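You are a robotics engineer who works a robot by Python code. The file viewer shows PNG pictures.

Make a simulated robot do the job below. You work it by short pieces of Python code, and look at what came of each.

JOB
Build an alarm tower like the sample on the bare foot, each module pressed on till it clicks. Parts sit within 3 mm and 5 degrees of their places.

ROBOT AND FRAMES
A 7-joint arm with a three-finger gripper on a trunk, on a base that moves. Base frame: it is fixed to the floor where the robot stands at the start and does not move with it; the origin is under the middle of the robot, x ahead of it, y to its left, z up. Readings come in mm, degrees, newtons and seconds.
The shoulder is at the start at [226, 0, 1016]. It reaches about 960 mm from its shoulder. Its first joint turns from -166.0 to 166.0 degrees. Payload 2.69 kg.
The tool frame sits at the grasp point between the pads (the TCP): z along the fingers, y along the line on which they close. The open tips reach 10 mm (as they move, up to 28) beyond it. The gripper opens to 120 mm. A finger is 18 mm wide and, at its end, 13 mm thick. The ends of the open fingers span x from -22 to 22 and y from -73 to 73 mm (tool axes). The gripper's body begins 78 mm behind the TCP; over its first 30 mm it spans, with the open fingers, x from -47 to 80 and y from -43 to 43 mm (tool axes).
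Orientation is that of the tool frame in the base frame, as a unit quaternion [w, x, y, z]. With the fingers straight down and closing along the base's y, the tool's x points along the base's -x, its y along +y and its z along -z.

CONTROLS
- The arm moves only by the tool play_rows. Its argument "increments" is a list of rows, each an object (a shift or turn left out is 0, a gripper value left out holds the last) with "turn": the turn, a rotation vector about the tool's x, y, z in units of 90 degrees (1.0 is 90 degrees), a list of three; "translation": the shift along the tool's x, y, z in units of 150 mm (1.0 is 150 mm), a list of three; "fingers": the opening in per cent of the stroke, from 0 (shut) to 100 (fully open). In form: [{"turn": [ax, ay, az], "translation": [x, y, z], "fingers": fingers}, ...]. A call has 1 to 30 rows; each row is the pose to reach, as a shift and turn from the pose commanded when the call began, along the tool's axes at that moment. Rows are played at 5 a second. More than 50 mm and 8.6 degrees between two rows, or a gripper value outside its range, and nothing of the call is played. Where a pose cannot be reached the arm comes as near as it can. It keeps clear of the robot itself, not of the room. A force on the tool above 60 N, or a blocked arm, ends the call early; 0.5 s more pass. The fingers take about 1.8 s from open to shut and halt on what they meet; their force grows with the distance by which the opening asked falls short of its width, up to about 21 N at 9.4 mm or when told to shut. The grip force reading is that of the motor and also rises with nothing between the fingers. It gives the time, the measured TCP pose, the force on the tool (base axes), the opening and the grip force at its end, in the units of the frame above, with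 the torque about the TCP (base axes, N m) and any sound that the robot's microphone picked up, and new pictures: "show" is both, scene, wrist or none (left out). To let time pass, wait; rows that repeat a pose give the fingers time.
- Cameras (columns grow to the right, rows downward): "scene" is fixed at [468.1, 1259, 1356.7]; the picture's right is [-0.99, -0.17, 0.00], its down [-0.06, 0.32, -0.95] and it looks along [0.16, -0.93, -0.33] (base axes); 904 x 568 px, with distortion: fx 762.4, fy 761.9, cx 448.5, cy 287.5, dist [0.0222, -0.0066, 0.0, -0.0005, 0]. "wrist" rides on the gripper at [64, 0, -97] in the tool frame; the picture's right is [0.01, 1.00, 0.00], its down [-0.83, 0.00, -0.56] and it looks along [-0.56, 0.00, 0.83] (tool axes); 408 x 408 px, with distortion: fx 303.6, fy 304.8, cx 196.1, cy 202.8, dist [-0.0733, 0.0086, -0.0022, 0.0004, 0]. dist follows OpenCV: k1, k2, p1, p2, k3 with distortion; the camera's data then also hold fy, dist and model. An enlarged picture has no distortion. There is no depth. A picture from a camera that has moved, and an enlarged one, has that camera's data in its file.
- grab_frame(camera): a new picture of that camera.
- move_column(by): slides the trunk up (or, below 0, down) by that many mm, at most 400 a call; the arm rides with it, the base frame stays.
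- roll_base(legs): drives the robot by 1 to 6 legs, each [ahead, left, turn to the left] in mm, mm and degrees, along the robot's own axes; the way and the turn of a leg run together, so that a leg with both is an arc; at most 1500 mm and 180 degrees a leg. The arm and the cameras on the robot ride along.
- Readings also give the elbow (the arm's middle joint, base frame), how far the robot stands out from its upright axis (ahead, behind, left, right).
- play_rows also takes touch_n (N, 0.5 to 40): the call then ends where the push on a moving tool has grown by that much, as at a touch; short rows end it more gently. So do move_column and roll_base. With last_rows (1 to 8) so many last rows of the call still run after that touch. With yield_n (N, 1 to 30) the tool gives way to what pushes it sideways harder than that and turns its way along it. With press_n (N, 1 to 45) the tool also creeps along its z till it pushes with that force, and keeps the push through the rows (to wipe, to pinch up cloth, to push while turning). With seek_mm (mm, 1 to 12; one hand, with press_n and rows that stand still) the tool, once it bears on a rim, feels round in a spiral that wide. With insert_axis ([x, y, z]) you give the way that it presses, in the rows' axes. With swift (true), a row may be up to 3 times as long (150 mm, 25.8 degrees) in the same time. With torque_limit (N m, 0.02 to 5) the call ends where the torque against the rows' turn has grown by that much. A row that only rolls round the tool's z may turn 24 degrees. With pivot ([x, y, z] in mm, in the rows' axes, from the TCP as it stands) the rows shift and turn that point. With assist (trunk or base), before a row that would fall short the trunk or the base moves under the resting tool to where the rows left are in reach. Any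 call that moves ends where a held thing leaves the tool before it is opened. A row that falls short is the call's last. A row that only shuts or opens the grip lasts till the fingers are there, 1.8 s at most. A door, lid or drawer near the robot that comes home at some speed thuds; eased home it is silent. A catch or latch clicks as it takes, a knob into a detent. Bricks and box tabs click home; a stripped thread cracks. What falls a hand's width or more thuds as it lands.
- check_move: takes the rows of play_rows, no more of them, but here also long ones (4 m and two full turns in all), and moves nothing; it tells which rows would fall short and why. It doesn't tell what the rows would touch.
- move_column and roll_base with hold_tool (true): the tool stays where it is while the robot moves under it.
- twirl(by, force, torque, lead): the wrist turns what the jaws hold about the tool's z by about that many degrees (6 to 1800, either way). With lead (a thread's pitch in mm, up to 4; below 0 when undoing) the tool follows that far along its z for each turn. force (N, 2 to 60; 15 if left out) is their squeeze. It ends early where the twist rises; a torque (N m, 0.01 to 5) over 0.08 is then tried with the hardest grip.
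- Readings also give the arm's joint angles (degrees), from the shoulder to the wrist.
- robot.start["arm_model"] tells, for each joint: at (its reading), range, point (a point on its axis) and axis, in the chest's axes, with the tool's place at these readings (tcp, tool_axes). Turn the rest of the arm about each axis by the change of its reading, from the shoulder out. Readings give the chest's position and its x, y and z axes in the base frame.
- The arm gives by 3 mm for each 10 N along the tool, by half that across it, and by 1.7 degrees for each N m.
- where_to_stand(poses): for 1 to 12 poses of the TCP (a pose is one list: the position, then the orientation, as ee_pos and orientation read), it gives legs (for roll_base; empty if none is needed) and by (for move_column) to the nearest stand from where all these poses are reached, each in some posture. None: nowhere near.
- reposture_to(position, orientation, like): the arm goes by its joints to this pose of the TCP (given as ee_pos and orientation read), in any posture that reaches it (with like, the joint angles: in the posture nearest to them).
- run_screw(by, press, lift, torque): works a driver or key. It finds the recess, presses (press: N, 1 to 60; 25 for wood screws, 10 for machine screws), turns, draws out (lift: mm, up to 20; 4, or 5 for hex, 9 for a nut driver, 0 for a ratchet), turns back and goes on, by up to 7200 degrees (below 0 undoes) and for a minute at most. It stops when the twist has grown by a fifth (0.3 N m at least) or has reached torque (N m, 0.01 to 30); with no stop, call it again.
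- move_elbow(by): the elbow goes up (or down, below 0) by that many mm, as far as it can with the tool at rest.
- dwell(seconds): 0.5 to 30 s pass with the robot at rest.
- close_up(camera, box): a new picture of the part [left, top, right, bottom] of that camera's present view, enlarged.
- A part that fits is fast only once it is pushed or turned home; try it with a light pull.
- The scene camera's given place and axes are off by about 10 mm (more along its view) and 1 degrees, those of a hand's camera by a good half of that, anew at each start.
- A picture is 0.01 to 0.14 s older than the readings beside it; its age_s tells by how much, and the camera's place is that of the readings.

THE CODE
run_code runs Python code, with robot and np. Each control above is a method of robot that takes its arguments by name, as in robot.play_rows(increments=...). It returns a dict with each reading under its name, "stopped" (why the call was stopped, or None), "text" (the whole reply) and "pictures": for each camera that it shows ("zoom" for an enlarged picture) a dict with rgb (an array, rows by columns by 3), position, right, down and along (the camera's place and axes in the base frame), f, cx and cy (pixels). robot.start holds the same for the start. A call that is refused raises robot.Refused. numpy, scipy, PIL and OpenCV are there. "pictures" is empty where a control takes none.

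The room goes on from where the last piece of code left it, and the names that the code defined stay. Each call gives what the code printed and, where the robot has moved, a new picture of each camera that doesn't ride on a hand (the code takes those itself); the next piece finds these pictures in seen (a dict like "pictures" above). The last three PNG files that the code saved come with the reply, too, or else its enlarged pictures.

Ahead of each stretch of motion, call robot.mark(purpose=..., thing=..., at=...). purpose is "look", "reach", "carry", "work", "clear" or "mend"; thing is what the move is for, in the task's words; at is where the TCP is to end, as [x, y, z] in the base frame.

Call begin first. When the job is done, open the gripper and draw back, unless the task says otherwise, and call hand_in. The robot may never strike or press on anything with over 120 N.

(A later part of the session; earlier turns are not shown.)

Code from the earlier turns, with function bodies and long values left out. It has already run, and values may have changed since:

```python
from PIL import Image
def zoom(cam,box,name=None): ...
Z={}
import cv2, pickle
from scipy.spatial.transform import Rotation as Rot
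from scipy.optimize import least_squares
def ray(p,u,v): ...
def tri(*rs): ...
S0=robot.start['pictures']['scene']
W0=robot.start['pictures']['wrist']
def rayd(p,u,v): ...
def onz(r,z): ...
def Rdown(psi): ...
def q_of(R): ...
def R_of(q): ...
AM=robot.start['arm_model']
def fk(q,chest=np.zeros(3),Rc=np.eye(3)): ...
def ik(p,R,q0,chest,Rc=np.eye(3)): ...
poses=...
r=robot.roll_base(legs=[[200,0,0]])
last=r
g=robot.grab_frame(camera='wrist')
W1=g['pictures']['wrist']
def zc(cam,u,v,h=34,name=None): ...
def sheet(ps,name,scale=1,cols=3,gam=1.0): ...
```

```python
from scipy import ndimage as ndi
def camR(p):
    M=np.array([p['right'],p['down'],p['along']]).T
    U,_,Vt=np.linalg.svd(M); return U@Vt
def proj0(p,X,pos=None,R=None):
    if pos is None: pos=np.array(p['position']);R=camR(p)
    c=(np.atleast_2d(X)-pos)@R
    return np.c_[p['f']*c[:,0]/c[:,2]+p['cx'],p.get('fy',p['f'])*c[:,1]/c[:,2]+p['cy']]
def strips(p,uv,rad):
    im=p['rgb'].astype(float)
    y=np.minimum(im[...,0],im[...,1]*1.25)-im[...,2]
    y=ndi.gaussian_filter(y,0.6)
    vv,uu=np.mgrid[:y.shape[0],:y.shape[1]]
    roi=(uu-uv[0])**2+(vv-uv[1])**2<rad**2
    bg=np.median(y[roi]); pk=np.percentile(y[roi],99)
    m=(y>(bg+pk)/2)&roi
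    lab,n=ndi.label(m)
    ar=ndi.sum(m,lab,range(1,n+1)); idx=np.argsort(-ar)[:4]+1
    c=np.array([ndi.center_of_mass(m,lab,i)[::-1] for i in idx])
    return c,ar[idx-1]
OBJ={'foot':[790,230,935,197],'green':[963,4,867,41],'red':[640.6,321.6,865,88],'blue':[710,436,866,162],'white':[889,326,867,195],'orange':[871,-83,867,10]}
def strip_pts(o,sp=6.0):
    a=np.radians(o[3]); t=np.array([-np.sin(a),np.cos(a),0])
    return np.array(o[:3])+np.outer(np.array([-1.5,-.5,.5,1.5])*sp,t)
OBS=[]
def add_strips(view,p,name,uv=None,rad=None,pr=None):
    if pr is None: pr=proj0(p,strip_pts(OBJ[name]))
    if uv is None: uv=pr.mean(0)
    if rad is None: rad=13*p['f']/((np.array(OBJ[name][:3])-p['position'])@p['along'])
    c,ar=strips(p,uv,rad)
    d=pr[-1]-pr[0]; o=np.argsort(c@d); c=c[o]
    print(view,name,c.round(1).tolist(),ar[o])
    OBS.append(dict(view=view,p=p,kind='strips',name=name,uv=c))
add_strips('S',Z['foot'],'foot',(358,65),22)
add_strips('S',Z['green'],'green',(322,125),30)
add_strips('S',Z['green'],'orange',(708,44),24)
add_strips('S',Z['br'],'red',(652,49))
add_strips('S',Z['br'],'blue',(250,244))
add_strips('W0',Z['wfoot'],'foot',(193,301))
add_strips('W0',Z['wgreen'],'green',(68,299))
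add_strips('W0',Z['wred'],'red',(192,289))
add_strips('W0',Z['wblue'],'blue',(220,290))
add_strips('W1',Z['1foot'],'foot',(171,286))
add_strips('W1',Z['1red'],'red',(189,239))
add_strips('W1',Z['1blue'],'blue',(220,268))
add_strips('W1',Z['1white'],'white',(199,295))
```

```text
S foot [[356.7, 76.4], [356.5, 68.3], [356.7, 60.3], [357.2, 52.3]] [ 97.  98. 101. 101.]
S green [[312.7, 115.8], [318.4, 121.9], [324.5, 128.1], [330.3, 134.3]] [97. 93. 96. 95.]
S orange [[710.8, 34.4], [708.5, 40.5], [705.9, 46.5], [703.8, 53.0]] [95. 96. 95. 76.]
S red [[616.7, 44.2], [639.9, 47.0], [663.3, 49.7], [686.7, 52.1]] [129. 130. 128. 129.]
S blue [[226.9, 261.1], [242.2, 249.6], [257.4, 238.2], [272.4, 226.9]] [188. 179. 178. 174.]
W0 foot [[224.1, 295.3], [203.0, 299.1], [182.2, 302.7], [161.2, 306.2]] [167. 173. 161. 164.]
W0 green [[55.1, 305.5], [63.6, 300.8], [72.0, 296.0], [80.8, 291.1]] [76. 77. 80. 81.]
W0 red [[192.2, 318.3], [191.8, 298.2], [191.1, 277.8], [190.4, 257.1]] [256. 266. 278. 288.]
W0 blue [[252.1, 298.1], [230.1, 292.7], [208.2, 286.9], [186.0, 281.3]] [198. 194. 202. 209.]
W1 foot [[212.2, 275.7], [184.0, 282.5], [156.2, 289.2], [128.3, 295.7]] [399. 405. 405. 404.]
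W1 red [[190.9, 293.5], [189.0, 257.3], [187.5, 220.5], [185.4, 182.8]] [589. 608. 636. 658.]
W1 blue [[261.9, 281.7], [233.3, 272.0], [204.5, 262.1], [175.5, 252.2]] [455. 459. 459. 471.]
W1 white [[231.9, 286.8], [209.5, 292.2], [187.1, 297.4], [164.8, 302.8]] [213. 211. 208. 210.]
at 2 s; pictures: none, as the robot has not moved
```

```python
PTS={'buzz':[931.6,93.5,852.4],'scr1':[760.4,220.8,817],'scr2':[798.8,262.7,818]}
def add_pt(view,p,name,uv,s=1.0): OBS.append(dict(view=view,p=p,kind='pt',name=name,uv=np.array([uv],float),s=s))
add_pt('S',Z['green'],'buzz',(319,297.5));add_pt('W0',Z['wgreen'],'buzz',(287.5,214));add_pt('W1',Z['1buzz'],'buzz',(121.5,256))
add_pt('S',Z['foot'],'scr1',(489,455),2);add_pt('S',Z['foot'],'scr2',(309,511),2)
add_pt('W0',Z['w1'],'scr1',(297.5,72));add_pt('W0',Z['w1'],'scr2',(364.5,112))
add_pt('W1',Z['1base'],'scr1',(132,108),2);add_pt('W1',Z['1base'],'scr2',(334,256),2)
TABLE_SET=['green','red','blue','white','orange']
CAL={}
def corr(p,view,cal=None):
    cal=cal or CAL
    R=camR(p);pos=np.array(p['position'],float)
    e=cal['S'] if view=='S' else cal['W']
    pos=pos+R@e[:3]; R=R@Rot.from_rotvec(np.radians(e[3:])).as_matrix()
    if view in cal['V']:
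        e=cal['V'][view]; pos=pos+e[:3]; R=Rot.from_rotvec(np.radians(e[3:])).as_matrix()@R
    return pos,R
def proj(p,view,X): return proj0(p,X,*corr(p,view))
def cray(p,view,u,v):
    pos,R=corr(p,view); d=R@np.array([(u-p['cx'])/p['f'],(v-p['cy'])/p['f'],1]); return pos,d/np.linalg.norm(d)
EXTRA=[]
def BA(verbose=True):
    views=sorted({o['view'] for o in OBS if o['view']!='S'})
    on=list(OBJ);pn=list(PTS)
    x0=np.r_[np.zeros(12),6.0,np.zeros(6*len(views)),np.ravel([OBJ[k] for k in on]),np.ravel([PTS[k] for k in pn])]
    def unp(x):
        cal=dict(S=x[:6],W=x[6:12],sp=x[12],V={v:x[13+6*i:19+6*i] for i,v in enumerate(views)})
        k=13+6*len(views)
        ob={n:x[k+4*i:k+4*i+4] for i,n in enumerate(on)};k+=4*len(on)
        pt={n:x[k+3*i:k+3*i+3] for i,n in enumerate(pn)}
        return cal,ob,pt
    def res(x,detail=False):
        cal,ob,pt=unp(x);r=[]
        for o in OBS:
            X=strip_pts(ob[o['name']],cal['sp']) if o['kind']=='strips' else pt[o['name']]
            e=proj0(o['p'],X,*corr(o['p'],o['view'],cal))-o['uv']
            if detail: print(o['view'],o['name'],e.mean(0).round(2),np.abs(e-e.mean(0)).max().round(2))
            if o['kind']=='strips':
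                m=e.mean(0); r+= [m/0.7,((e-m)/0.2).ravel()]
            else: r.append(e.ravel()/o['s'])
        r+=[cal['S']/np.array([10,10,15,1,1,1]),cal['W']/np.array([5,5,6,.6,.6,.6])]
        for v in views: r.append(cal['V'][v]/np.array([.7,.7,.7,.12,.12,.12]))
        zs=np.array([ob[k][2] for k in TABLE_SET]); r.append((zs-zs.mean())/0.1)
        for f in EXTRA: r.append(np.atleast_1d(f(cal,ob,pt)))
        return np.concatenate(r)
    s=least_squares(res,x0,x_scale='jac')
    cal,ob,pt=unp(s.x); CAL.update(cal)
    sd=np.sqrt(np.diag(np.linalg.pinv(s.jac.T@s.jac))); c2,o2,p2=unp(sd)
    for k in on: OBJ[k]=ob[k].copy()
    for k in pn: PTS[k]=pt[k].copy()
    if verbose: res(s.x,True)
    print('cost',2*s.cost,len(s.fun)-len(x0),'S',cal['S'],'W',cal['W'],c2['W'],'sp',cal['sp'])
    for v in views: print(v,cal['V'][v])
    for k in on: print(k,ob[k],o2[k])
    for k in pn: print(k,pt[k],p2[k])
BA()
```

```text
S foot [0.06 0.06] 0.29
S green [-0.07  0.13] 0.09
S orange [ 0.   -0.03] 0.18
S red [ 0.01 -0.04] 0.15
S blue [ 0.06 -0.02] 0.05
W0 foot [-0.2   0.08] 0.11
W0 green [-0.09 -0.08] 0.09
W0 red [0.06 0.22] 0.11
W0 blue [ 0.18 -0.06] 0.11
W1 foot [ 0.14 -0.  ] 0.13
W1 red [-0.04 -0.15] 0.16
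W1 blue [-0.12  0.07] 0.06
W1 white [ 0. -0.] 0.04
S buzz [-0.05 -0.12] 0.0
W0 buzz [ 0.1  -0.16] 0.0
W1 buzz [-0.04  0.01] 0.0
S scr1 [0.7  0.56] 0.0
S scr2 [-0.91 -0.97] 0.0
W0 scr1 [0.13 0.17] 0.0
W0 scr2 [-0.14 -0.45] 0.0
W1 scr1 [-0.23  0.51] 0.0
W1 scr2 [ 0.34 -0.55] 0.0
cost 22.644177192414748 119 S [  4.67  -0.62 -23.35   0.28  -0.29  -0.63] W [-2.21  0.72  2.41  0.04 -0.41  0.19] [4.74 4.53 5.25 0.15 0.19 0.23] sp 6.01205023526356
W0 [ 0.23  0.03  0.48  0.03 -0.07 -0.06]
W1 [-0.2  -0.07 -0.5  -0.04  0.07  0.05]
foot [796.19 222.04 934.03 196.38] [5.41 5.13 5.22 0.3 ]
green [976.19 -12.12 864.09  37.49] [6.45 5.92 5.34 0.33]
red [641.25 316.58 864.07  87.29] [5.04 4.89 5.34 0.29]
blue [713.03 429.96 864.08 160.78] [5.04 4.9  5.34 0.29]
white [907.23 317.81 864.08 198.25] [5.7  5.21 5.34 0.38]
orange [ 884.26 -107.54  864.08    9.38] [6.39 6.11 5.34 0.38]
buzz [943.39  79.15 847.35] [6.15 5.68 5.39]
scr1 [764.05 213.09 815.25] [5.44 5.17 5.49]
scr2 [804.06 254.34 814.99] [5.46 5.15 5.48]
at 2 s; pictures: none, as the robot has not moved
```

```python
def overlay(p,view,polys,gam=0.7,sc=1):
    im=(255*(p['rgb']/255.)**gam).astype(np.uint8).copy()
    if sc!=1: im=cv2.resize(im,None,fx=sc,fy=sc,interpolation=cv2.INTER_CUBIC)
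    for P in polys:
        uv=(proj(p,view,np.array(P))+0.5)*sc-0.5
        cv2.polylines(im,[np.round(uv*16).astype(np.int32)],False,(255,255,0),1,cv2.LINE_AA,4)
    return im
def pose(r): return np.array(r['ee_pos'],float),R_of(r['orientation'])
def tips(r):
    p,R=pose(r);out=[]
    for x0,x1,s in[(4,22,1),(-22,-4,1),(-9,9,-1)]:
        out.append([p+R@np.array(v) for v in[(x0,60*s,-20),(x0,60*s,10),(x0,73*s,10),(x1,73*s,10),(x1,60*s,10),(x0,60*s,10),(x1,60*s,10),(x1,60*s,-20)]])
    return out
sheet([overlay(Z['hand'],'S',tips(robot.start))[250:,280:600],overlay(Z['1hand'],'S',tips(last))[250:,280:600]],'a.png',2)
Z['fL']=zc('wrist',40,200,50);Z['fR']=zc('wrist',370,190,70)
sheet([overlay(Z['fL'],'x',tips(last)),overlay(Z['fR'],'x',tips(last))],'b.png',1.5)
def circ(c,r,z,n=72): return [[c[0]+r*np.cos(a),c[1]+r*np.sin(a),z] for a in np.linspace(0,2*np.pi,n+1)]
def modpoly(o,R=25,hp=10,H=50): return [circ(o,15,o[2]),circ(o,R,o[2]-hp),circ(o,R,o[2]-hp-H)]
sheet([overlay(Z['br'],'S',modpoly(OBJ['red'])+modpoly(OBJ['blue']),sc=1.5)],'c.png')
```

```text
at 2 s; pictures: a.png, b.png, c.png
```

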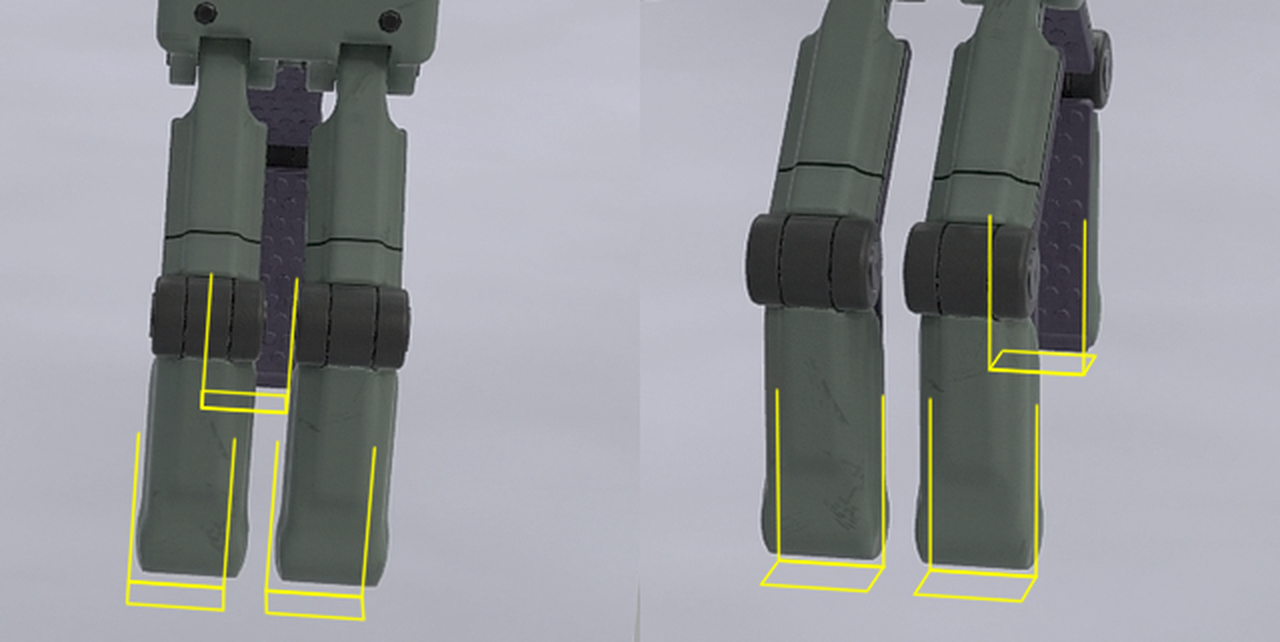

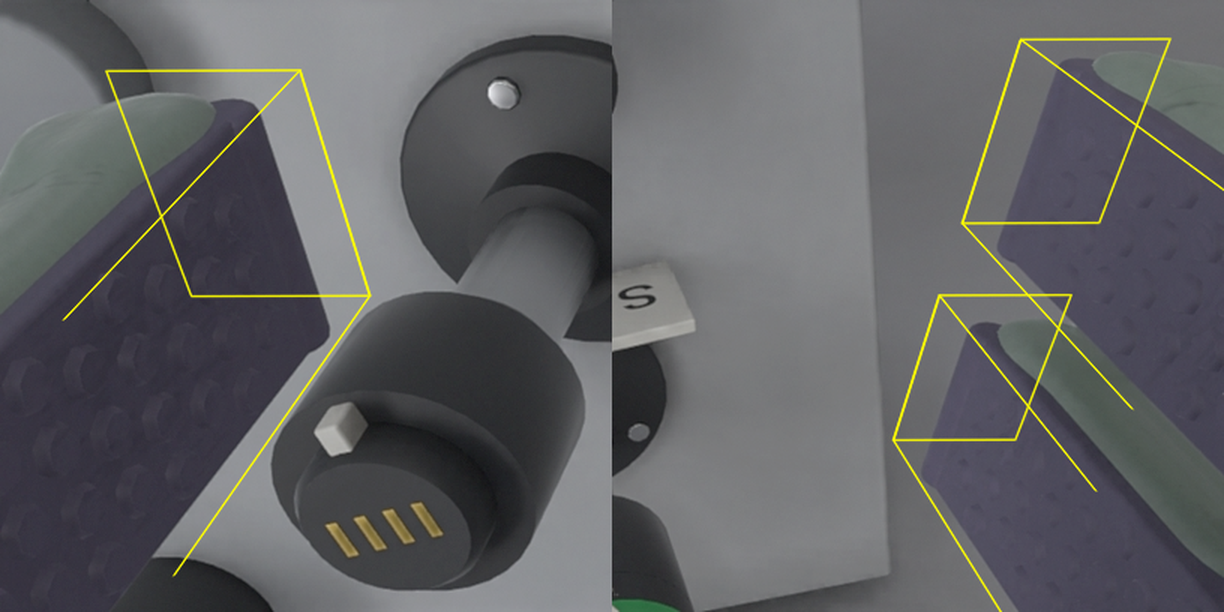

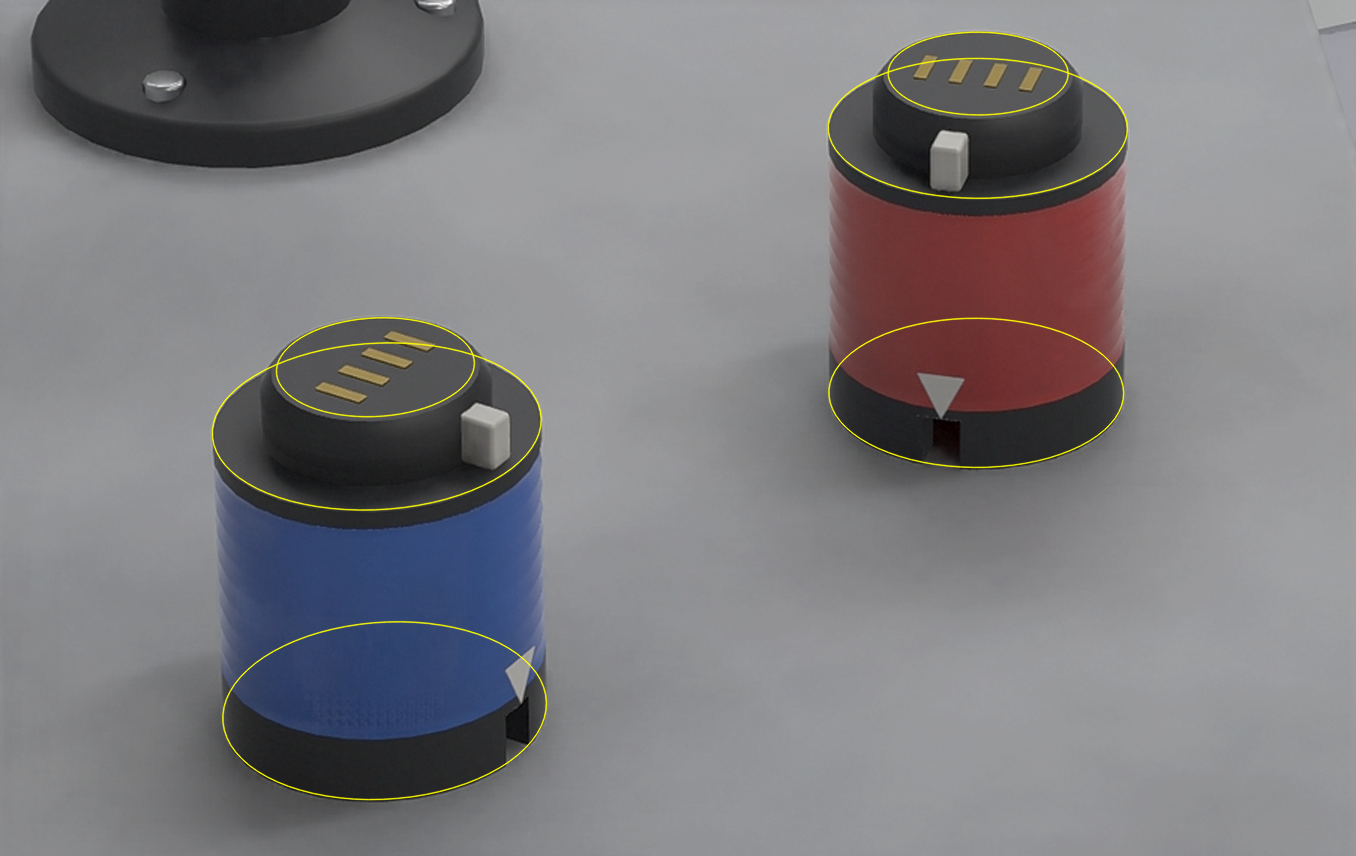

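```python
MP=np.array([64,0,-97.])
MR=Rot.from_matrix([pose(robot.start)[1].T@camR(W0),pose(last)[1].T@camR(W1)]).mean().as_matrix(); print(MR.round(4).tolist())
def toolcam(cal=None):
    e=(cal or CAL)['W']; return MP+MR@e[:3],MR@Rot.from_rotvec(np.radians(e[3:])).as_matrix()
VP={'W0':W0,'W1':W1}; VR={'W0':robot.start,'W1':last}
def toolpose(view,cal=None):
    cal=cal or CAL; p=VP[view]; R=camR(p);pos=np.array(p['position'],float)
    if view in cal['V']:
        e=cal['V'][view]; pos=pos+e[:3]; R=Rot.from_rotvec(np.radians(e[3:])).as_matrix()@R
    Rt=R@MR.T; return pos-Rt@MP,Rt
def ex_fing(cal,ob,pt):
    pc,Rc=toolcam(cal)
    a=proj0(Z['fL'],np.array([[9,-60,10],[-9,-60,10.]]),pc,Rc)-np.array([[256,100],[333,343]])/1.5
    b=proj0(Z['fR'],np.array([[22,60,10],[4,60,10],[-4,60,10],[-22,60,10.]]),pc,Rc)-np.array([[451,58],[383,255],[360,323],[308,480]])/1.5
    return np.r_[a.ravel()/8,b.ravel()/6]
def ex_ee(cal,ob,pt):
    r=[]
    for v in cal['V']:
        if v in VR:
            p,R=toolpose(v,cal);p0,R0=pose(VR[v]); r+=[(p-p0)/0.8,np.degrees(Rot.from_matrix(R@R0.T).as_rotvec())/0.15]
    return np.concatenate(r)
PTS['hs1']=[14,30,-110];PTS['hs2']=[14,30,-80]
HS=[('W0',Z['hand'],[(482.5,164),(388.5,160.5),(475,260.5),(383,257)]),('W1',Z['1hand'],[(476.5,101),(373.5,97.5),(476,211.5),(374,207.5)])]
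def ex_hs(cal,ob,pt):
    r=[];m=np.array([-1,1,1]);L=np.array([pt['hs1'],pt['hs1']*m,pt['hs2'],pt['hs2']*m])
    for v,p,uv in HS:
        t,R=toolpose(v,cal); r.append(((proj0(p,t+L@R.T,*corr(p,'S',cal))-uv)/1.0).ravel())
    t,R=toolpose('W1',cal)
    r.append(((proj0(Z['1hand'],t+R@np.array([9,-60,10]),*corr(Z['1hand'],'S',cal))-[504,425.5])/2.5).ravel())
    return np.concatenate(r)
EXTRA[:]=[ex_fing,ex_ee,ex_hs]
BA(False)
print(ex_fing(CAL,OBJ,PTS),ex_hs(CAL,OBJ,PTS))
```

```text
[[0.0036, -0.8307, -0.5567], [1.0, 0.0019, 0.0036], [-0.0019, -0.5567, 0.8307]]
cost 33.97042646156762 155 S [  2.02   3.57 -18.13   0.26  -0.23  -0.54] W [-1.36 -0.04  8.27 -0.01 -0.51  0.26] [0.5  0.41 0.55 0.12 0.14 0.15] sp 5.98688688040918
W0 [ 0.42  0.34  0.4   0.04 -0.02 -0.07]
W1 [-1.02 -0.23 -0.87 -0.03  0.07  0.05]
foot [796.96 222.86 929.79 196.29] [1.54 1.16 1.12 0.22]
green [976.18 -11.05 860.03  37.39] [2.72 2.36 1.37 0.27]
red [642.92 317.25 860.    87.17] [0.94 0.73 1.36 0.21]
blue [714.58 429.97 860.02 160.68] [1.16 0.82 1.36 0.22]
white [907.87 317.94 860.02 198.18] [2.11 1.3  1.37 0.33]
orange [ 884.3  -105.55  860.01    9.29] [2.56 2.73 1.37 0.33]
buzz [943.62  80.02 843.38] [2.46 2.04 1.5 ]
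scr1 [765.13 213.86 811.33] [1.61 1.31 1.71]
scr2 [805.05 254.88 811.11] [1.72 1.27 1.69]
hs1 [  17.02   40.8  -127.02] [0.18 3.01 1.06]
hs2 [ 16.99  41.25 -90.97] [0.19 2.89 1.03]
[ 0.19  0.45  0.15 -0.4  -0.23  0.11  0.12 -0.53 -0.14  0.2   0.03 -0.71] [ 0.23  0.2   0.44  0.2  -0.18  0.31 -0.5  -0.25  0.14 -0.04 -0.04 -0.27 -0.2   0.13  0.12 -0.23 -0.54 -0.73]
at 2 s; pictures: none, as the robot has not moved
```

```python
from scipy.interpolate import BSpline
def psi_of(R): return np.degrees(np.arctan2(R[1,0],R[0,0]))%360
def plan(p0,R0,ctrl,f0=None,f1=None,fspan=(0,1),vmax=40,wmax=7.8,ramp=3.0,Rend=None):
    """ctrl: B-spline control points [x,y,z,psi] after the start"""
    ps0=psi_of(R0); C=np.array([np.r_[p0,ps0]]+[list(c) for c in ctrl],float)
    k=min(3,len(C)-1); kn=np.r_[np.zeros(k),np.linspace(0,1,len(C)-k+1),np.ones(k)]
    P=BSpline(kn,C,k)(np.linspace(0,1,2001))
    d=np.diff(P,axis=0); c=((np.linalg.norm(d[:,:3],axis=1)/vmax)**4+(np.abs(d[:,3])/wmax)**4)**.25
    s=np.r_[0,np.cumsum(c)]; L=s[-1]
    n=int(np.ceil(L+ramp if L>ramp else 2*np.sqrt(L*ramp))); n=max(n,2)
    t=np.linspace(0,n,1001); v=np.minimum(1,np.minimum(t,n-t)/min(ramp,n/2)); S=np.r_[0,np.cumsum((v[1:]+v[:-1])/2)];S*=L/S[-1]
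    E0=Rot.from_matrix(R0@Rdown(ps0).T).as_rotvec()
    E1=np.zeros(3) if Rend is None else Rot.from_matrix(Rend@Rdown(C[-1,3]).T).as_rotvec()
    rows=[];W=[]
    for i in range(1,n+1):
        si=np.interp(i,t,S); w=np.array([np.interp(si,s,P[:,j]) for j in range(4)]); a=si/L
        R=Rot.from_rotvec(E0*(1-a)+E1*a).as_matrix()@Rdown(w[3])
        row=dict(translation=(R0.T@(w[:3]-p0)/150).tolist(),turn=(np.degrees(Rot.from_matrix(R0.T@R).as_rotvec())/90).tolist())
        if f1 is not None: row['fingers']=float(np.interp(i/n,fspan,[f0,f1]))
        rows.append(row);W.append(w)
    return rows,np.array(W),(W[-1][:3].copy(),R)
CMD=toolpose('W1'); print(CMD)
g=OBJ['green']
rows,W,end=plan(*CMD,[[800,190,1070,110],[g[0],g[1],990,g[3]],[g[0],g[1],900,g[3]]],100,68,(0.4,0.8))
print(W.round(0)); print(robot.check_move(increments=rows)['text'])
```

```text
(array([ 640.68,  373.85, 1090.44]), array([[-1., -0.,  0.],
       [-0.,  1., -0.],
       [-0., -0., -1.]]))
[[ 643.  371. 1090.  179.]
 [ 651.  361. 1089.  175.]
 [ 665.  346. 1087.  170.]
 [ 681.  327. 1084.  162.]
 [ 698.  308. 1081.  155.]
 [ 714.  289. 1077.  148.]
 [ 730.  271. 1073.  141.]
 [ 747.  252. 1069.  134.]
 [ 763.  233. 1064.  127.]
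 [ 780.  214. 1059.  120.]
 [ 796.  195. 1053.  113.]
 [ 813.  176. 1047.  106.]
 [ 829.  157. 1040.   99.]
 [ 846.  138. 1032.   92.]
 [ 863.  119. 1024.   85.]
 [ 879.  100. 1015.   78.]
 [ 896.   81. 1005.   71.]
 [ 912.   62.  994.   64.]
 [ 929.   43.  981.   57.]
 [ 945.   25.  966.   50.]
 [ 961.    7.  947.   44.]
 [ 972.   -6.  924.   39.]
 [ 976.  -11.  906.   38.]
 [ 976.  -11.  900.   37.]]
every row is in reach
at 2 s; pictures: scene
```

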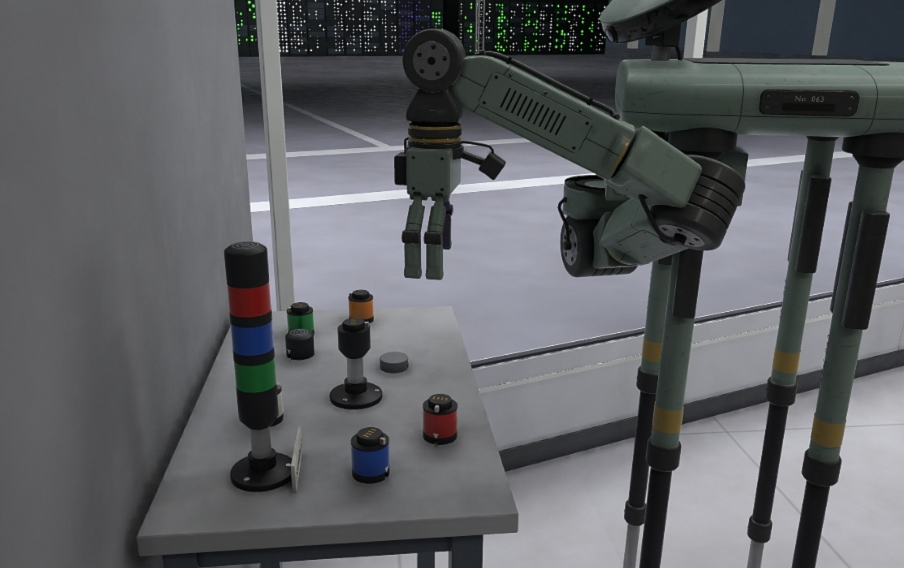

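```python
def play(rows,end,**kw):
    global CMD,last
    r=robot.play_rows(increments=rows,**kw); last=r
    print(r['text'])
    CMD=end if r['stopped'] is None else pose(r)
    return r
def newview(name):
    VP[name]=robot.grab_frame(camera='wrist')['pictures']['wrist'];VR[name]=last
    p,R=toolpose(name);p0,R0=pose(last)
    print(name,'cam-derived',p,psi_of(R).round(2),np.degrees(R[:2,2]),'ee',p0,psi_of(R0).round(2),np.degrees(R0[:2,2]),'cmd',CMD[0],psi_of(CMD[1]).round(2))
    return VP[name]
def rawuv(view,X):
    p=S0 if view=='S' else VP[view]; pos,R=corr(p,view)
    K=np.array([[p['f'],0,p['cx']],[0,p['fy'],p['cy']],[0,0,1]])
    return cv2.projectPoints(((np.array(X[:3],float)-pos)@R)[None],np.zeros(3),np.zeros(3),K,np.array(p['dist']))[0][0,0]
def zat(view,X,h=34,name=None): return zc('scene' if view=='S' else 'wrist',*rawuv(view,X),h,name)
robot.mark(purpose='reach',thing='green module',at=[976,-11,838])
play(rows,end)
w=newview('W2')
Z['2green']=zat('W2',OBJ['green'],70);Z['2buzz']=zat('W2',PTS['buzz'],50);Z['2or']=zat('W2',OBJ['orange'],40)
sheet([w,Z['2green'],Z['2buzz'],Z['2or']],'a.png',1.3,2,0.7)
```

```text
t: 7.0
ee_pos: [977.3, -9.9, 899.6]
orientation: [-0.002, 0.948, 0.32, 0.003]
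ft_force: [0.7, -0.2, 0.1]
ft_torque: [-0.03, -0.04, 0.0]
opening: 82.3
grasp_force: 0.1
joint angles: [-44.1, 99.7, 82.4, 89.2, -99.3, -97.7, 96.4]
elbow: [705.4, 221.1, 1080.0]
joints allow a turn about the tool's z of: [70.0, -270.0]
trunk travel left (down, up): [-593.0, 21.0]
robot x, y, heading: [201.4, 1.4, 0.2]
stands out: [852.0, 306.0, 306.0, 306.0]
chest position: [327.5, 0.8, 1015.8]
chest axes: [[1.0, 0.001, 0.0001], [-0.001, 1.0, 0.0], [-0.0001, 0.0, 1.0]]
W2 cam-derived [976.73  -9.76 899.95] 37.34 [0.12 0.5 ] ee [977.3  -9.9 899.6] 37.3 [0.25 0.33] cmd [976.18 -11.05 900.  ] 37.39
at 7 s; pictures: scene, a.png
```

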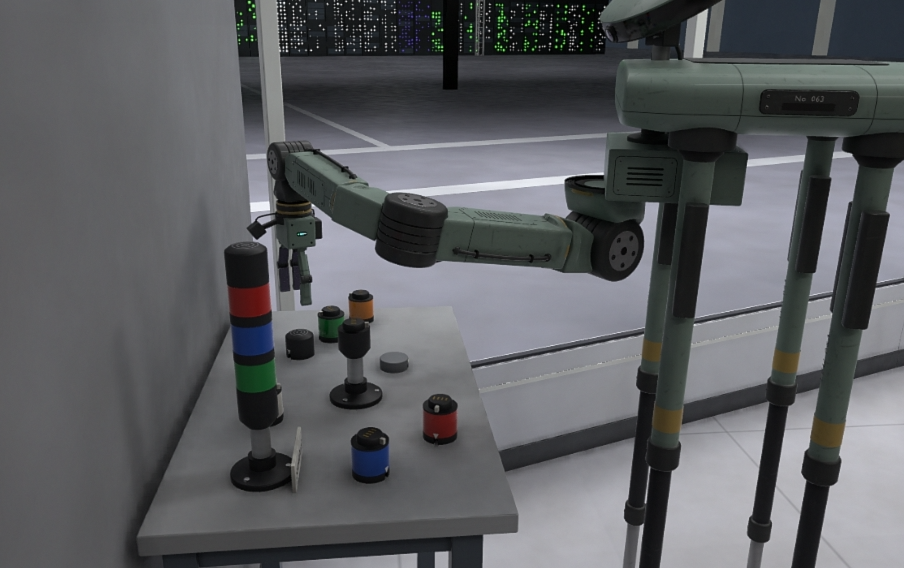

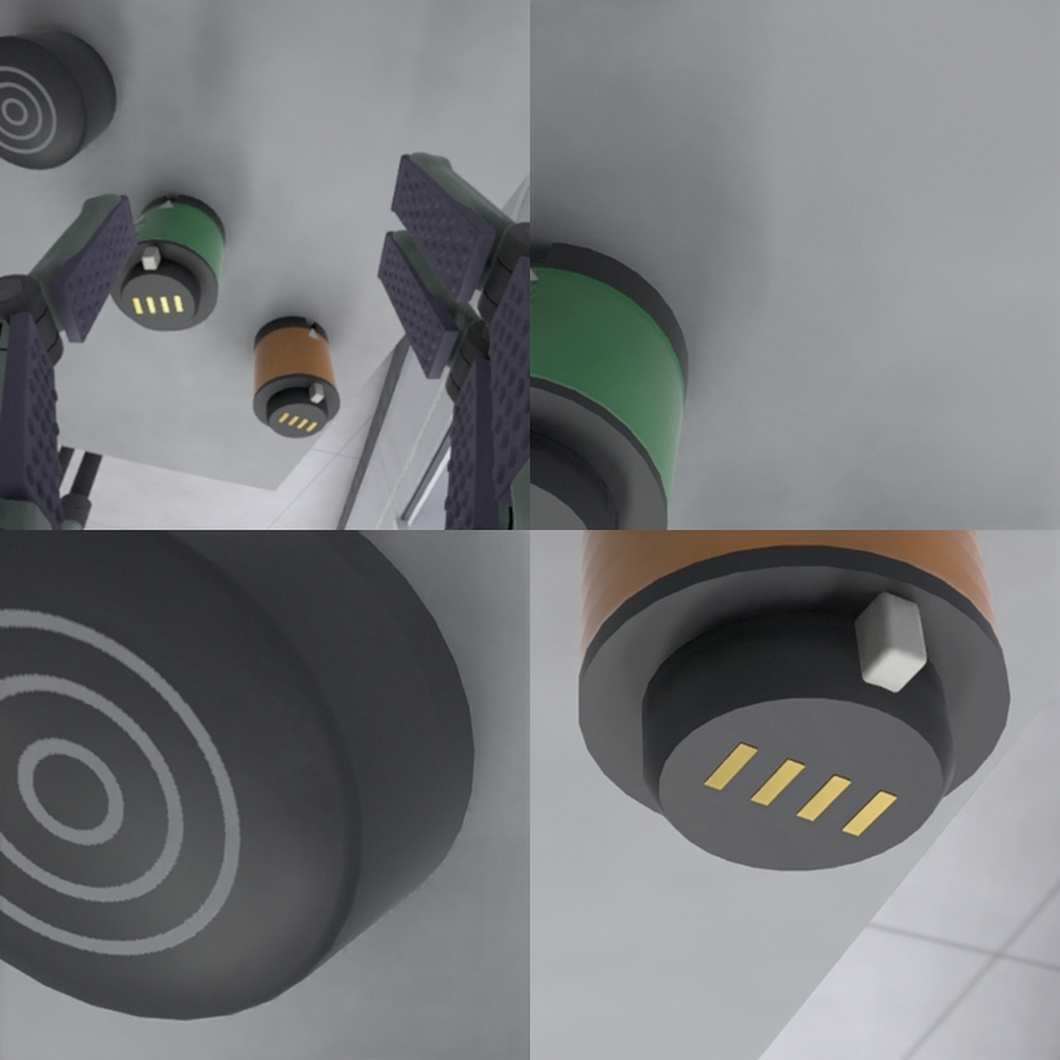

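```python
Z['2green']=zc('wrist',128,205,62)
Z['2sg']=zc('scene',325,328,47)
p=Z['2green']
X=onz(rayd(dict(w,position=corr(w,'W2')[0],right=corr(w,'W2')[1][:,0],down=corr(w,'W2')[1][:,1],along=corr(w,'W2')[1][:,2]),158/1.3,304/1.3),860);print(X)
OBJ['green2']=np.r_[X,37.];TABLE_SET.append('green2')
add_strips('W2',p,'green2');add_strips('W2',Z['2or'],'orange');add_strips('S',Z['2sg'],'green2',rad=26)
add_pt('W2',Z['2buzz'],'buzz',(70/1.3,(791-530.4)/1.3),1.5)
BA()
sheet([overlay(p,'W2',modpoly(OBJ['green2'])),],'a.png',1.5)
sheet([overlay(Z['2sg'],'S',modpoly(OBJ['green2'])+modpoly(OBJ['orange'])+modpoly(OBJ['foot'],H=30)+[circ(PTS['buzz'],25,800)])],'b.png',1.3)
s=robot.grab_frame(camera='scene')['pictures']['scene']
sheet([np.abs(s['rgb'].astype(int)-S0['rgb']).astype(np.uint8)],'c.png',gam=.6)
```

```text
[911.81  -3.9  860.  ]
W2 green2 [[236.8, 295.9], [202.4, 297.9], [168.2, 299.8], [133.9, 301.4]] [465. 437. 453. 480.]
W2 orange [[242.5, 228.0], [225.7, 205.9], [190.4, 193.8], [154.3, 181.6]] [  8. 541. 547. 544.]
S green2 [[473.6, 156.8], [480.5, 162.7], [484.6, 169.1], [487.1, 175.5]] [87. 78. 59. 22.]
S foot [0.52 0.75] 0.24
S green [-0.29  1.56] 0.08
S orange [ 0.65 -1.95] 3.76
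S red [-1.55 -0.24] 0.35
S blue [ 0.88 -0.29] 0.39
W0 foot [-0.01  0.43] 0.13
W0 green [-0.85  0.16] 0.11
W0 red [ 0.21 -0.6 ] 0.2
W0 blue [ 0.08 -0.27] 0.44
W1 foot [-0.07  0.28] 0.08
W1 red [-0.21 -1.08] 0.41
W1 blue [0.25 0.68] 0.45
W1 white [ 0.01 -0.06] 0.12
S buzz [-3.55  2.11] 0.0
W0 buzz [0.64 0.26] 0.0
W1 buzz [-0.09  0.7 ] 0.0
S scr1 [-0.49  0.  ] 0.0
S scr2 [-1.45 -1.28] 0.0
W0 scr1 [0.4  0.18] 0.0
W0 scr2 [-0.02 -0.43] 0.0
W1 scr1 [-0.65 -0.57] 0.0
W1 scr2 [ 0.16 -1.13] 0.0
W2 green2 [ 0.37 -1.84] 2.34
W2 orange [0.39 0.05] 7.09
S green2 [ 1.85 -0.64] 4.18
W2 buzz [-0.46  4.5 ] 0.0
cost 5431.599762136293 190 S [ -5.68   2.81 -27.22   0.18   0.2   -0.65] W [-2.49 -0.11  7.9   0.1  -0.11  0.41] [0.46 0.37 0.52 0.1  0.09 0.09] sp 5.964996304280855
W0 [-0.01  0.7   0.39 -0.18  0.01 -0.17]
W1 [-0.75 -0.31 -1.68 -0.16  0.06 -0.08]
W2 [ 0.1   0.34  0.69 -0.33 -0.31  0.21]
foot [796.61 222.66 928.02 195.98] [0.48 0.44 0.7  0.16]
green [974.12 -10.62 857.87  37.22] [0.68 0.84 0.74 0.23]
red [642.46 317.39 857.88  87.23] [0.44 0.45 0.73 0.15]
blue [714.94 430.66 857.81 160.46] [0.61 0.52 0.74 0.16]
white [908.16 317.99 857.82 197.79] [0.83 0.55 0.74 0.3 ]
orange [ 882.35 -109.97  857.53    1.33] [0.63 0.7  0.74 0.18]
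green2 [911.24  -5.03 857.94  37.82] [0.55 0.59 0.73 0.19]
buzz [943.35  80.03 840.6 ] [0.57 0.61 0.77]
scr1 [764.32 214.21 809.32] [0.69 0.71 1.05]
scr2 [804.65 255.14 808.84] [0.75 0.68 1.03]
hs1 [  17.07   46.95 -129.97] [0.18 2.71 0.92]
hs2 [ 17.05  46.8  -93.66] [0.18 2.58 0.93]
at 7 s; pictures: a.png, b.png, c.png
```

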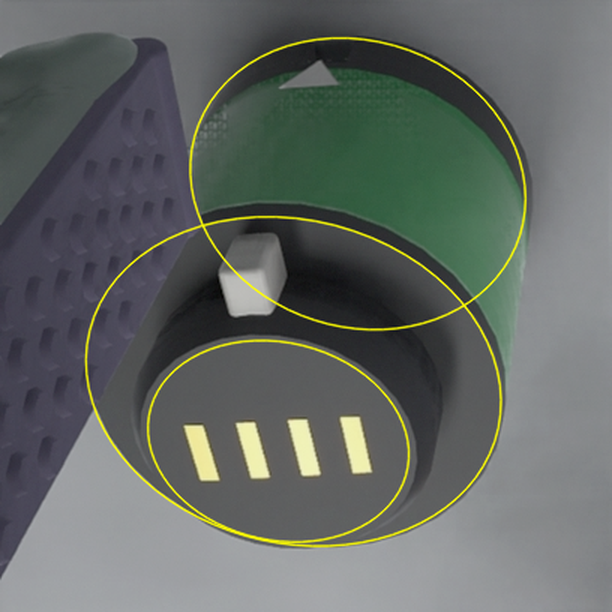

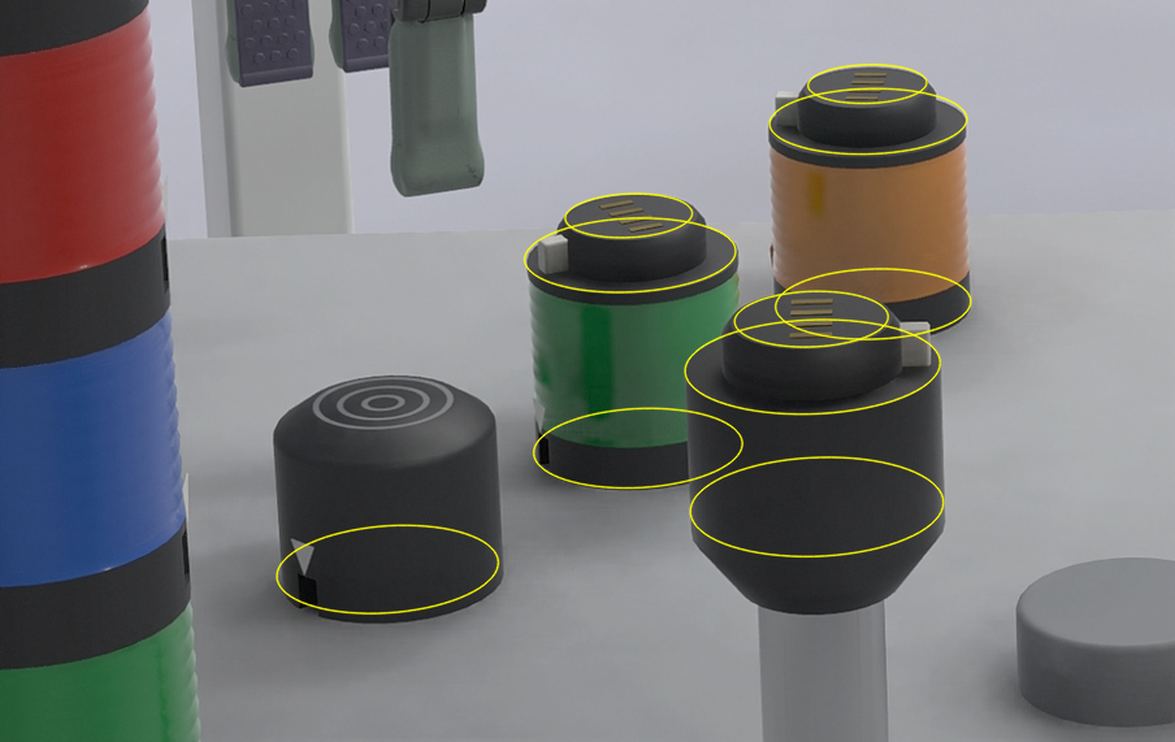

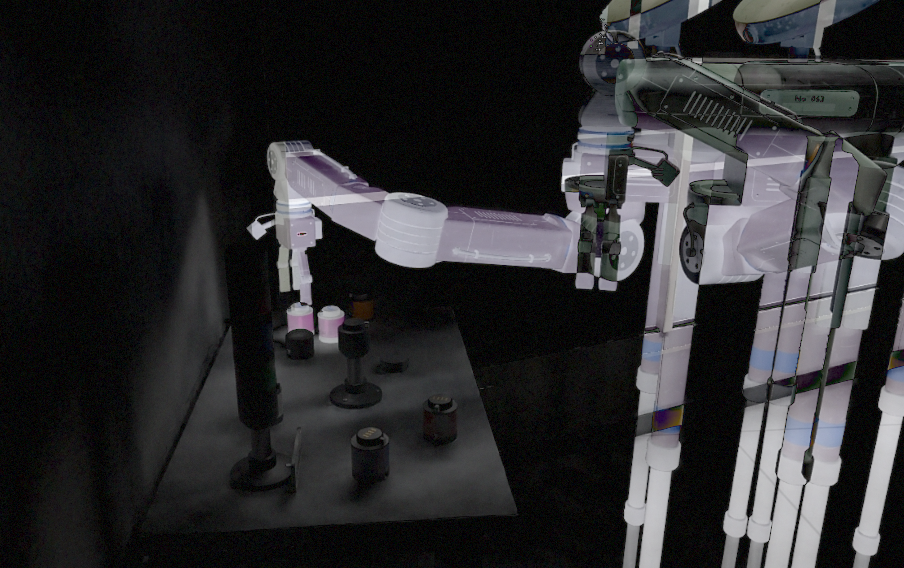

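```python
OBS[:]=[o for o in OBS if not((o['view']=='W2' and o['name']=='orange') or (o['view']=='S' and o['name']=='green2'))]
add_strips('W2',Z['2or'],'orange',(208,200),90);add_strips('S',Z['2sg'],'green2',(486,166),32)
BA()
```

```text
W2 orange [[260.7, 217.8], [225.8, 205.9], [190.5, 193.8], [154.2, 181.6]] [539. 532. 540. 537.]
S green2 [[473.7, 156.7], [481.1, 162.5], [488.9, 168.3], [496.1, 174.2]] [86. 82. 89. 92.]
S foot [0.22 0.1 ] 0.3
S green [-0.07  0.14] 0.09
S orange [-0.77 -0.38] 0.17
S red [-0.11 -0.11] 0.16
S blue [ 0.05 -0.01] 0.05
W0 foot [-0.01  0.05] 0.1
W0 green [-0.09 -0.1 ] 0.12
W0 red [0.03 0.24] 0.12
W0 blue [-0.  -0.1] 0.11
W1 foot [0.03 0.12] 0.1
W1 red [-0.01 -0.25] 0.16
W1 blue [0.01 0.1 ] 0.06
W1 white [ 0.   -0.02] 0.04
S buzz [-1.49  0.63] 0.0
W0 buzz [ 0.  -0.2] 0.0
W1 buzz [-0.03  0.18] 0.0
S scr1 [0.74 0.62] 0.0
S scr2 [-0.85 -0.89] 0.0
W0 scr1 [0.17 0.21] 0.0
W0 scr2 [-0.11 -0.4 ] 0.0
W1 scr1 [-0.3   0.52] 0.0
W1 scr2 [ 0.28 -0.53] 0.0
W2 green2 [ 0.29 -0.98] 0.16
W2 buzz [-0.26  1.56] 0.0
W2 orange [-0.19  0.42] 0.14
S green2 [1.57 0.06] 0.23
cost 57.58614813823557 190 S [  2.4    3.94 -17.75   0.28  -0.25  -0.55] W [-1.25 -0.14  8.28 -0.05 -0.53  0.26] [0.45 0.37 0.52 0.1  0.09 0.09] sp 5.982852594076024
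W0 [ 0.49  0.34  0.39  0.05 -0.   -0.06]
W1 [-1.09 -0.21 -0.9  -0.03  0.08  0.07]
W2 [ 0.27 -0.05 -0.11 -0.08 -0.02 -0.04]
foot [796.93 222.94 929.91 196.3 ] [0.48 0.44 0.69 0.16]
green [976.3  -11.09 860.16  37.4 ] [0.68 0.84 0.73 0.23]
red [642.9  317.28 860.13  87.17] [0.44 0.45 0.72 0.15]
blue [714.51 429.96 860.15 160.69] [0.61 0.52 0.73 0.16]
white [907.84 318.   860.15 198.2 ] [0.83 0.55 0.73 0.3 ]
orange [ 884.91 -106.2   860.08    9.2 ] [0.63 0.69 0.73 0.19]
green2 [912.11  -4.15 860.21  41.21] [0.55 0.59 0.72 0.19]
buzz [944.27  79.66 843.11] [0.57 0.61 0.76]
scr1 [765.12 213.91 811.51] [0.69 0.71 1.05]
scr2 [805.02 254.93 811.28] [0.75 0.68 1.03]
hs1 [  17.01   41.11 -127.04] [0.18 2.67 0.9 ]
hs2 [ 16.97  41.55 -91.03] [0.18 2.53 0.91]
at 7 s; pictures: none, as the robot has not moved
```

```python
CMD=toolpose('W2'); g=OBJ['green2']
rows,W,end=plan(*CMD,[[g[0]+10,g[1]-1,900,g[3]],[g[0],g[1],899,g[3]],[g[0],g[1],880,g[3]],[g[0],g[1],838,g[3]]],vmax=18,ramp=2.5)
print(W.round(0))
robot.mark(purpose='reach',thing='green module',at=[912,-4,838])
play(rows,end)
w=newview('W3')
Z['3green']=zat('W3',OBJ['green2'],100);Z['3s']=zc('scene',325,320,47,'b.png')
sheet([w,overlay(Z['3green'],'W3',modpoly(OBJ['green2']),1)],'a.png',1.5,2,0.7)
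```

```text
[[974. -10. 900.  38.]
 [964.  -9. 900.  38.]
 [949.  -7. 900.  39.]
 [933.  -6. 900.  40.]
 [917.  -5. 897.  41.]
 [913.  -4. 882.  41.]
 [912.  -4. 866.  41.]
 [912.  -4. 851.  41.]
 [912.  -4. 841.  41.]
 [912.  -4. 838.  41.]]
t: 9.6
ee_pos: [911.8, -5.2, 836.4]
orientation: [0.0, 0.936, 0.351, 0.0]
ft_force: [-0.8, -0.2, 0.2]
ft_torque: [-0.03, 0.0, 0.02]
opening: 82.3
grasp_force: 0.0
joint angles: [-52.7, 95.2, 85.4, 106.2, -96.4, -93.0, 84.9]
elbow: [671.0, 262.8, 1052.7]
joints allow a turn about the tool's z of: [80.0, -260.0]
trunk travel left (down, up): [-593.0, 21.0]
robot x, y, heading: [201.4, 1.4, 0.2]
stands out: [784.0, 306.0, 330.0, 306.0]
chest position: [327.6, 0.8, 1015.1]
chest axes: [[1.0, 0.001, 0.0], [-0.001, 1.0, 0.0], [0.0, 0.0, 1.0]]
W3 cam-derived [910.56  -4.2  837.08] 41.25 [-0.14  0.18] ee [911.8  -5.2 836.4] 41.11 [0. 0.] cmd [912.11  -4.15 838.  ] 41.21
at 10 s; pictures: scene, b.png, a.png
```

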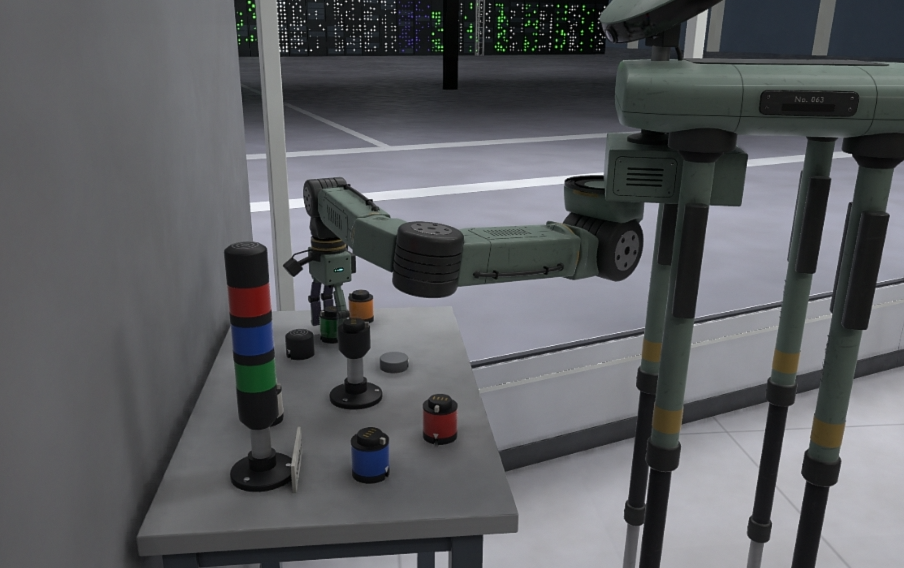

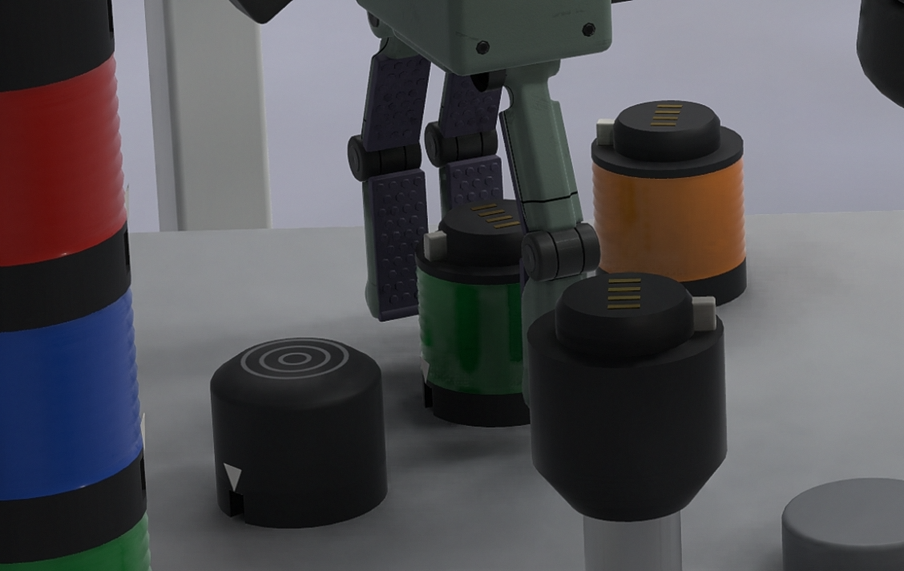

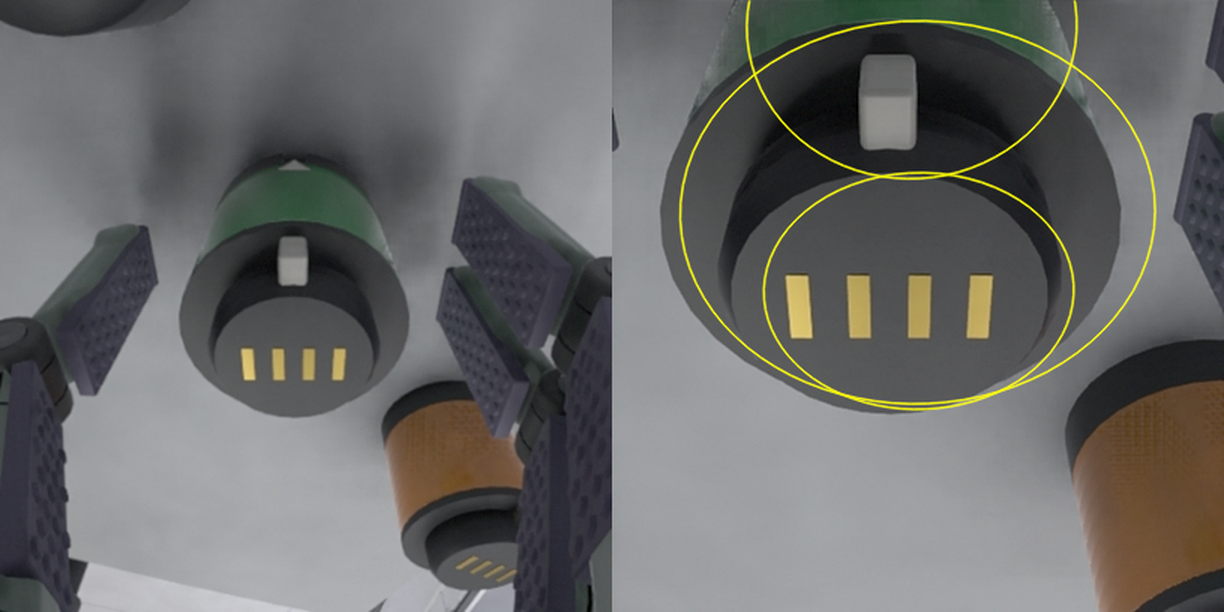

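```python
def strips_auto(p,uv,rad):
    c,ar=strips(p,uv,rad*1.25); c,ar=strips(p,c.mean(0),rad); return c,ar
def inhand(p,z0=-22):
    pc,Rc=toolcam()
    def pts(x): 
        a=np.radians(x[3]); return x[:3]+np.outer(np.array([-1.5,-.5,.5,1.5])*6,[-np.sin(a),np.cos(a),0])
    x0=np.array([0,0,z0,0.]); pr=proj0(p,pts(x0),pc,Rc)
    c,ar=strips_auto(p,pr.mean(0),np.linalg.norm(pr[0]-pr[-1])*13/18); c=c[np.argsort(c[:,0])]
    s=least_squares(lambda x:(proj0(p,pts(x),pc,Rc)-c).ravel(),x0)
    print('in hand (plug top x,y,z,yaw)',s.x,'res',np.abs(s.fun).max().round(2),ar)
    return s.x,c
x,c=inhand(Z['3green'])
add_strips('W3',Z['3green'],'green2',c.mean(0))
BA(False)
print(toolpose('W3')[0])
inhand(Z['3green']);
```

```text
in hand (plug top x,y,z,yaw) [ -0.68  -1.95 -21.62  -0.02] res 0.1 [614. 583. 574. 564.]
W3 green2 [[244.6, 203.9], [204.4, 203.8], [164.3, 203.9], [124.4, 204.0]] [582. 563. 573. 609.]
cost 78.73117984025494 206 S [  0.88   4.39 -18.72   0.27  -0.15  -0.58] W [-1.04 -0.09  8.13  0.02 -0.55  0.29] [0.45 0.37 0.52 0.09 0.09 0.09] sp 5.985881824046914
W0 [ 0.3   0.49  0.3   0.06  0.01 -0.05]
W1 [-1.11 -0.21 -1.19 -0.01  0.1   0.07]
W2 [-0.71  0.1  -0.49 -0.07 -0.   -0.06]
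W3 [ 1.71 -0.72  0.48 -0.1  -0.08 -0.03]
foot [796.45 223.08 929.3  196.24] [0.44 0.41 0.62 0.16]
green [975.23 -10.79 859.52  37.34] [0.58 0.79 0.64 0.22]
red [642.42 317.52 859.51  87.16] [0.43 0.43 0.64 0.15]
blue [714.17 430.28 859.5  160.65] [0.6  0.49 0.64 0.16]
white [907.3  318.14 859.51 198.13] [0.81 0.51 0.64 0.29]
orange [ 883.81 -106.17  859.44    9.19] [0.53 0.59 0.64 0.19]
green2 [911.02  -3.98 859.56  41.16] [0.44 0.5  0.63 0.16]
buzz [943.35  79.98 842.5 ] [0.49 0.54 0.67]
scr1 [764.48 214.1  810.87] [0.66 0.69 0.98]
scr2 [804.44 255.1  810.6 ] [0.72 0.66 0.95]
hs1 [  17.02   41.49 -127.  ] [0.18 2.67 0.9 ]
hs2 [ 16.99  41.83 -90.94] [0.18 2.53 0.91]
[912.38  -5.05 837.57]
in hand (plug top x,y,z,yaw) [ -0.56  -1.77 -21.71   0.02] res 0.1 [614. 583. 574. 564.]
at 10 s; pictures: none, as the robot has not moved
```

```python
def grip(d):
    p,R=CMD; d=np.array(d,float)
    rows=[dict(translation=(d/150).tolist(),fingers=55),dict(translation=(d/150).tolist(),fingers=0)]
    return play(rows,(p+R@d,R))
CMD=toolpose('W3')
robot.mark(purpose='reach',thing='green module',at=[911,-4,838])
grip([-0.5,-1.7,0])
w=newview('W4')
Z['4h']=zc('wrist',200,190,100)
inhand(Z['4h'])
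Z['4s']=zc('scene',325,320,47,'b.png')
sheet([w,Z['4h']],'a.png',1.5,2,0.7)
```

```text
t: 10.9
ee_pos: [910.1, -3.1, 836.6]
orientation: [0.002, 0.936, 0.351, -0.002]
ft_force: [0.0, -0.6, -0.3]
ft_torque: [0.02, 0.01, -0.01]
opening: 49.2
grasp_force: 20.6
joint angles: [-53.2, 95.6, 85.8, 106.6, -96.9, -92.3, 85.1]
elbow: [667.3, 268.9, 1053.5]
joints allow a turn about the tool's z of: [80.0, -260.0]
trunk travel left (down, up): [-593.0, 21.0]
robot x, y, heading: [201.4, 1.4, 0.2]
stands out: [782.0, 306.0, 333.0, 306.0]
chest position: [327.6, 0.8, 1015.3]
chest axes: [[1.0, 0.001, 0.0], [-0.001, 1.0, 0.0], [0.0, 0.0, 1.0]]
W4 cam-derived [909.67  -3.59 836.99] 41.3 [-0.21 -0.15] ee [910.1  -3.1 836.6] 41.11 [-0.13 -0.3 ] cmd [910.88  -4.1  837.57] 41.22
in hand (plug top x,y,z,yaw) [ -0.26   0.18 -21.81   0.12] res 0.08 [623. 622. 604. 588.]
at 11 s; pictures: scene, b.png, a.png
```

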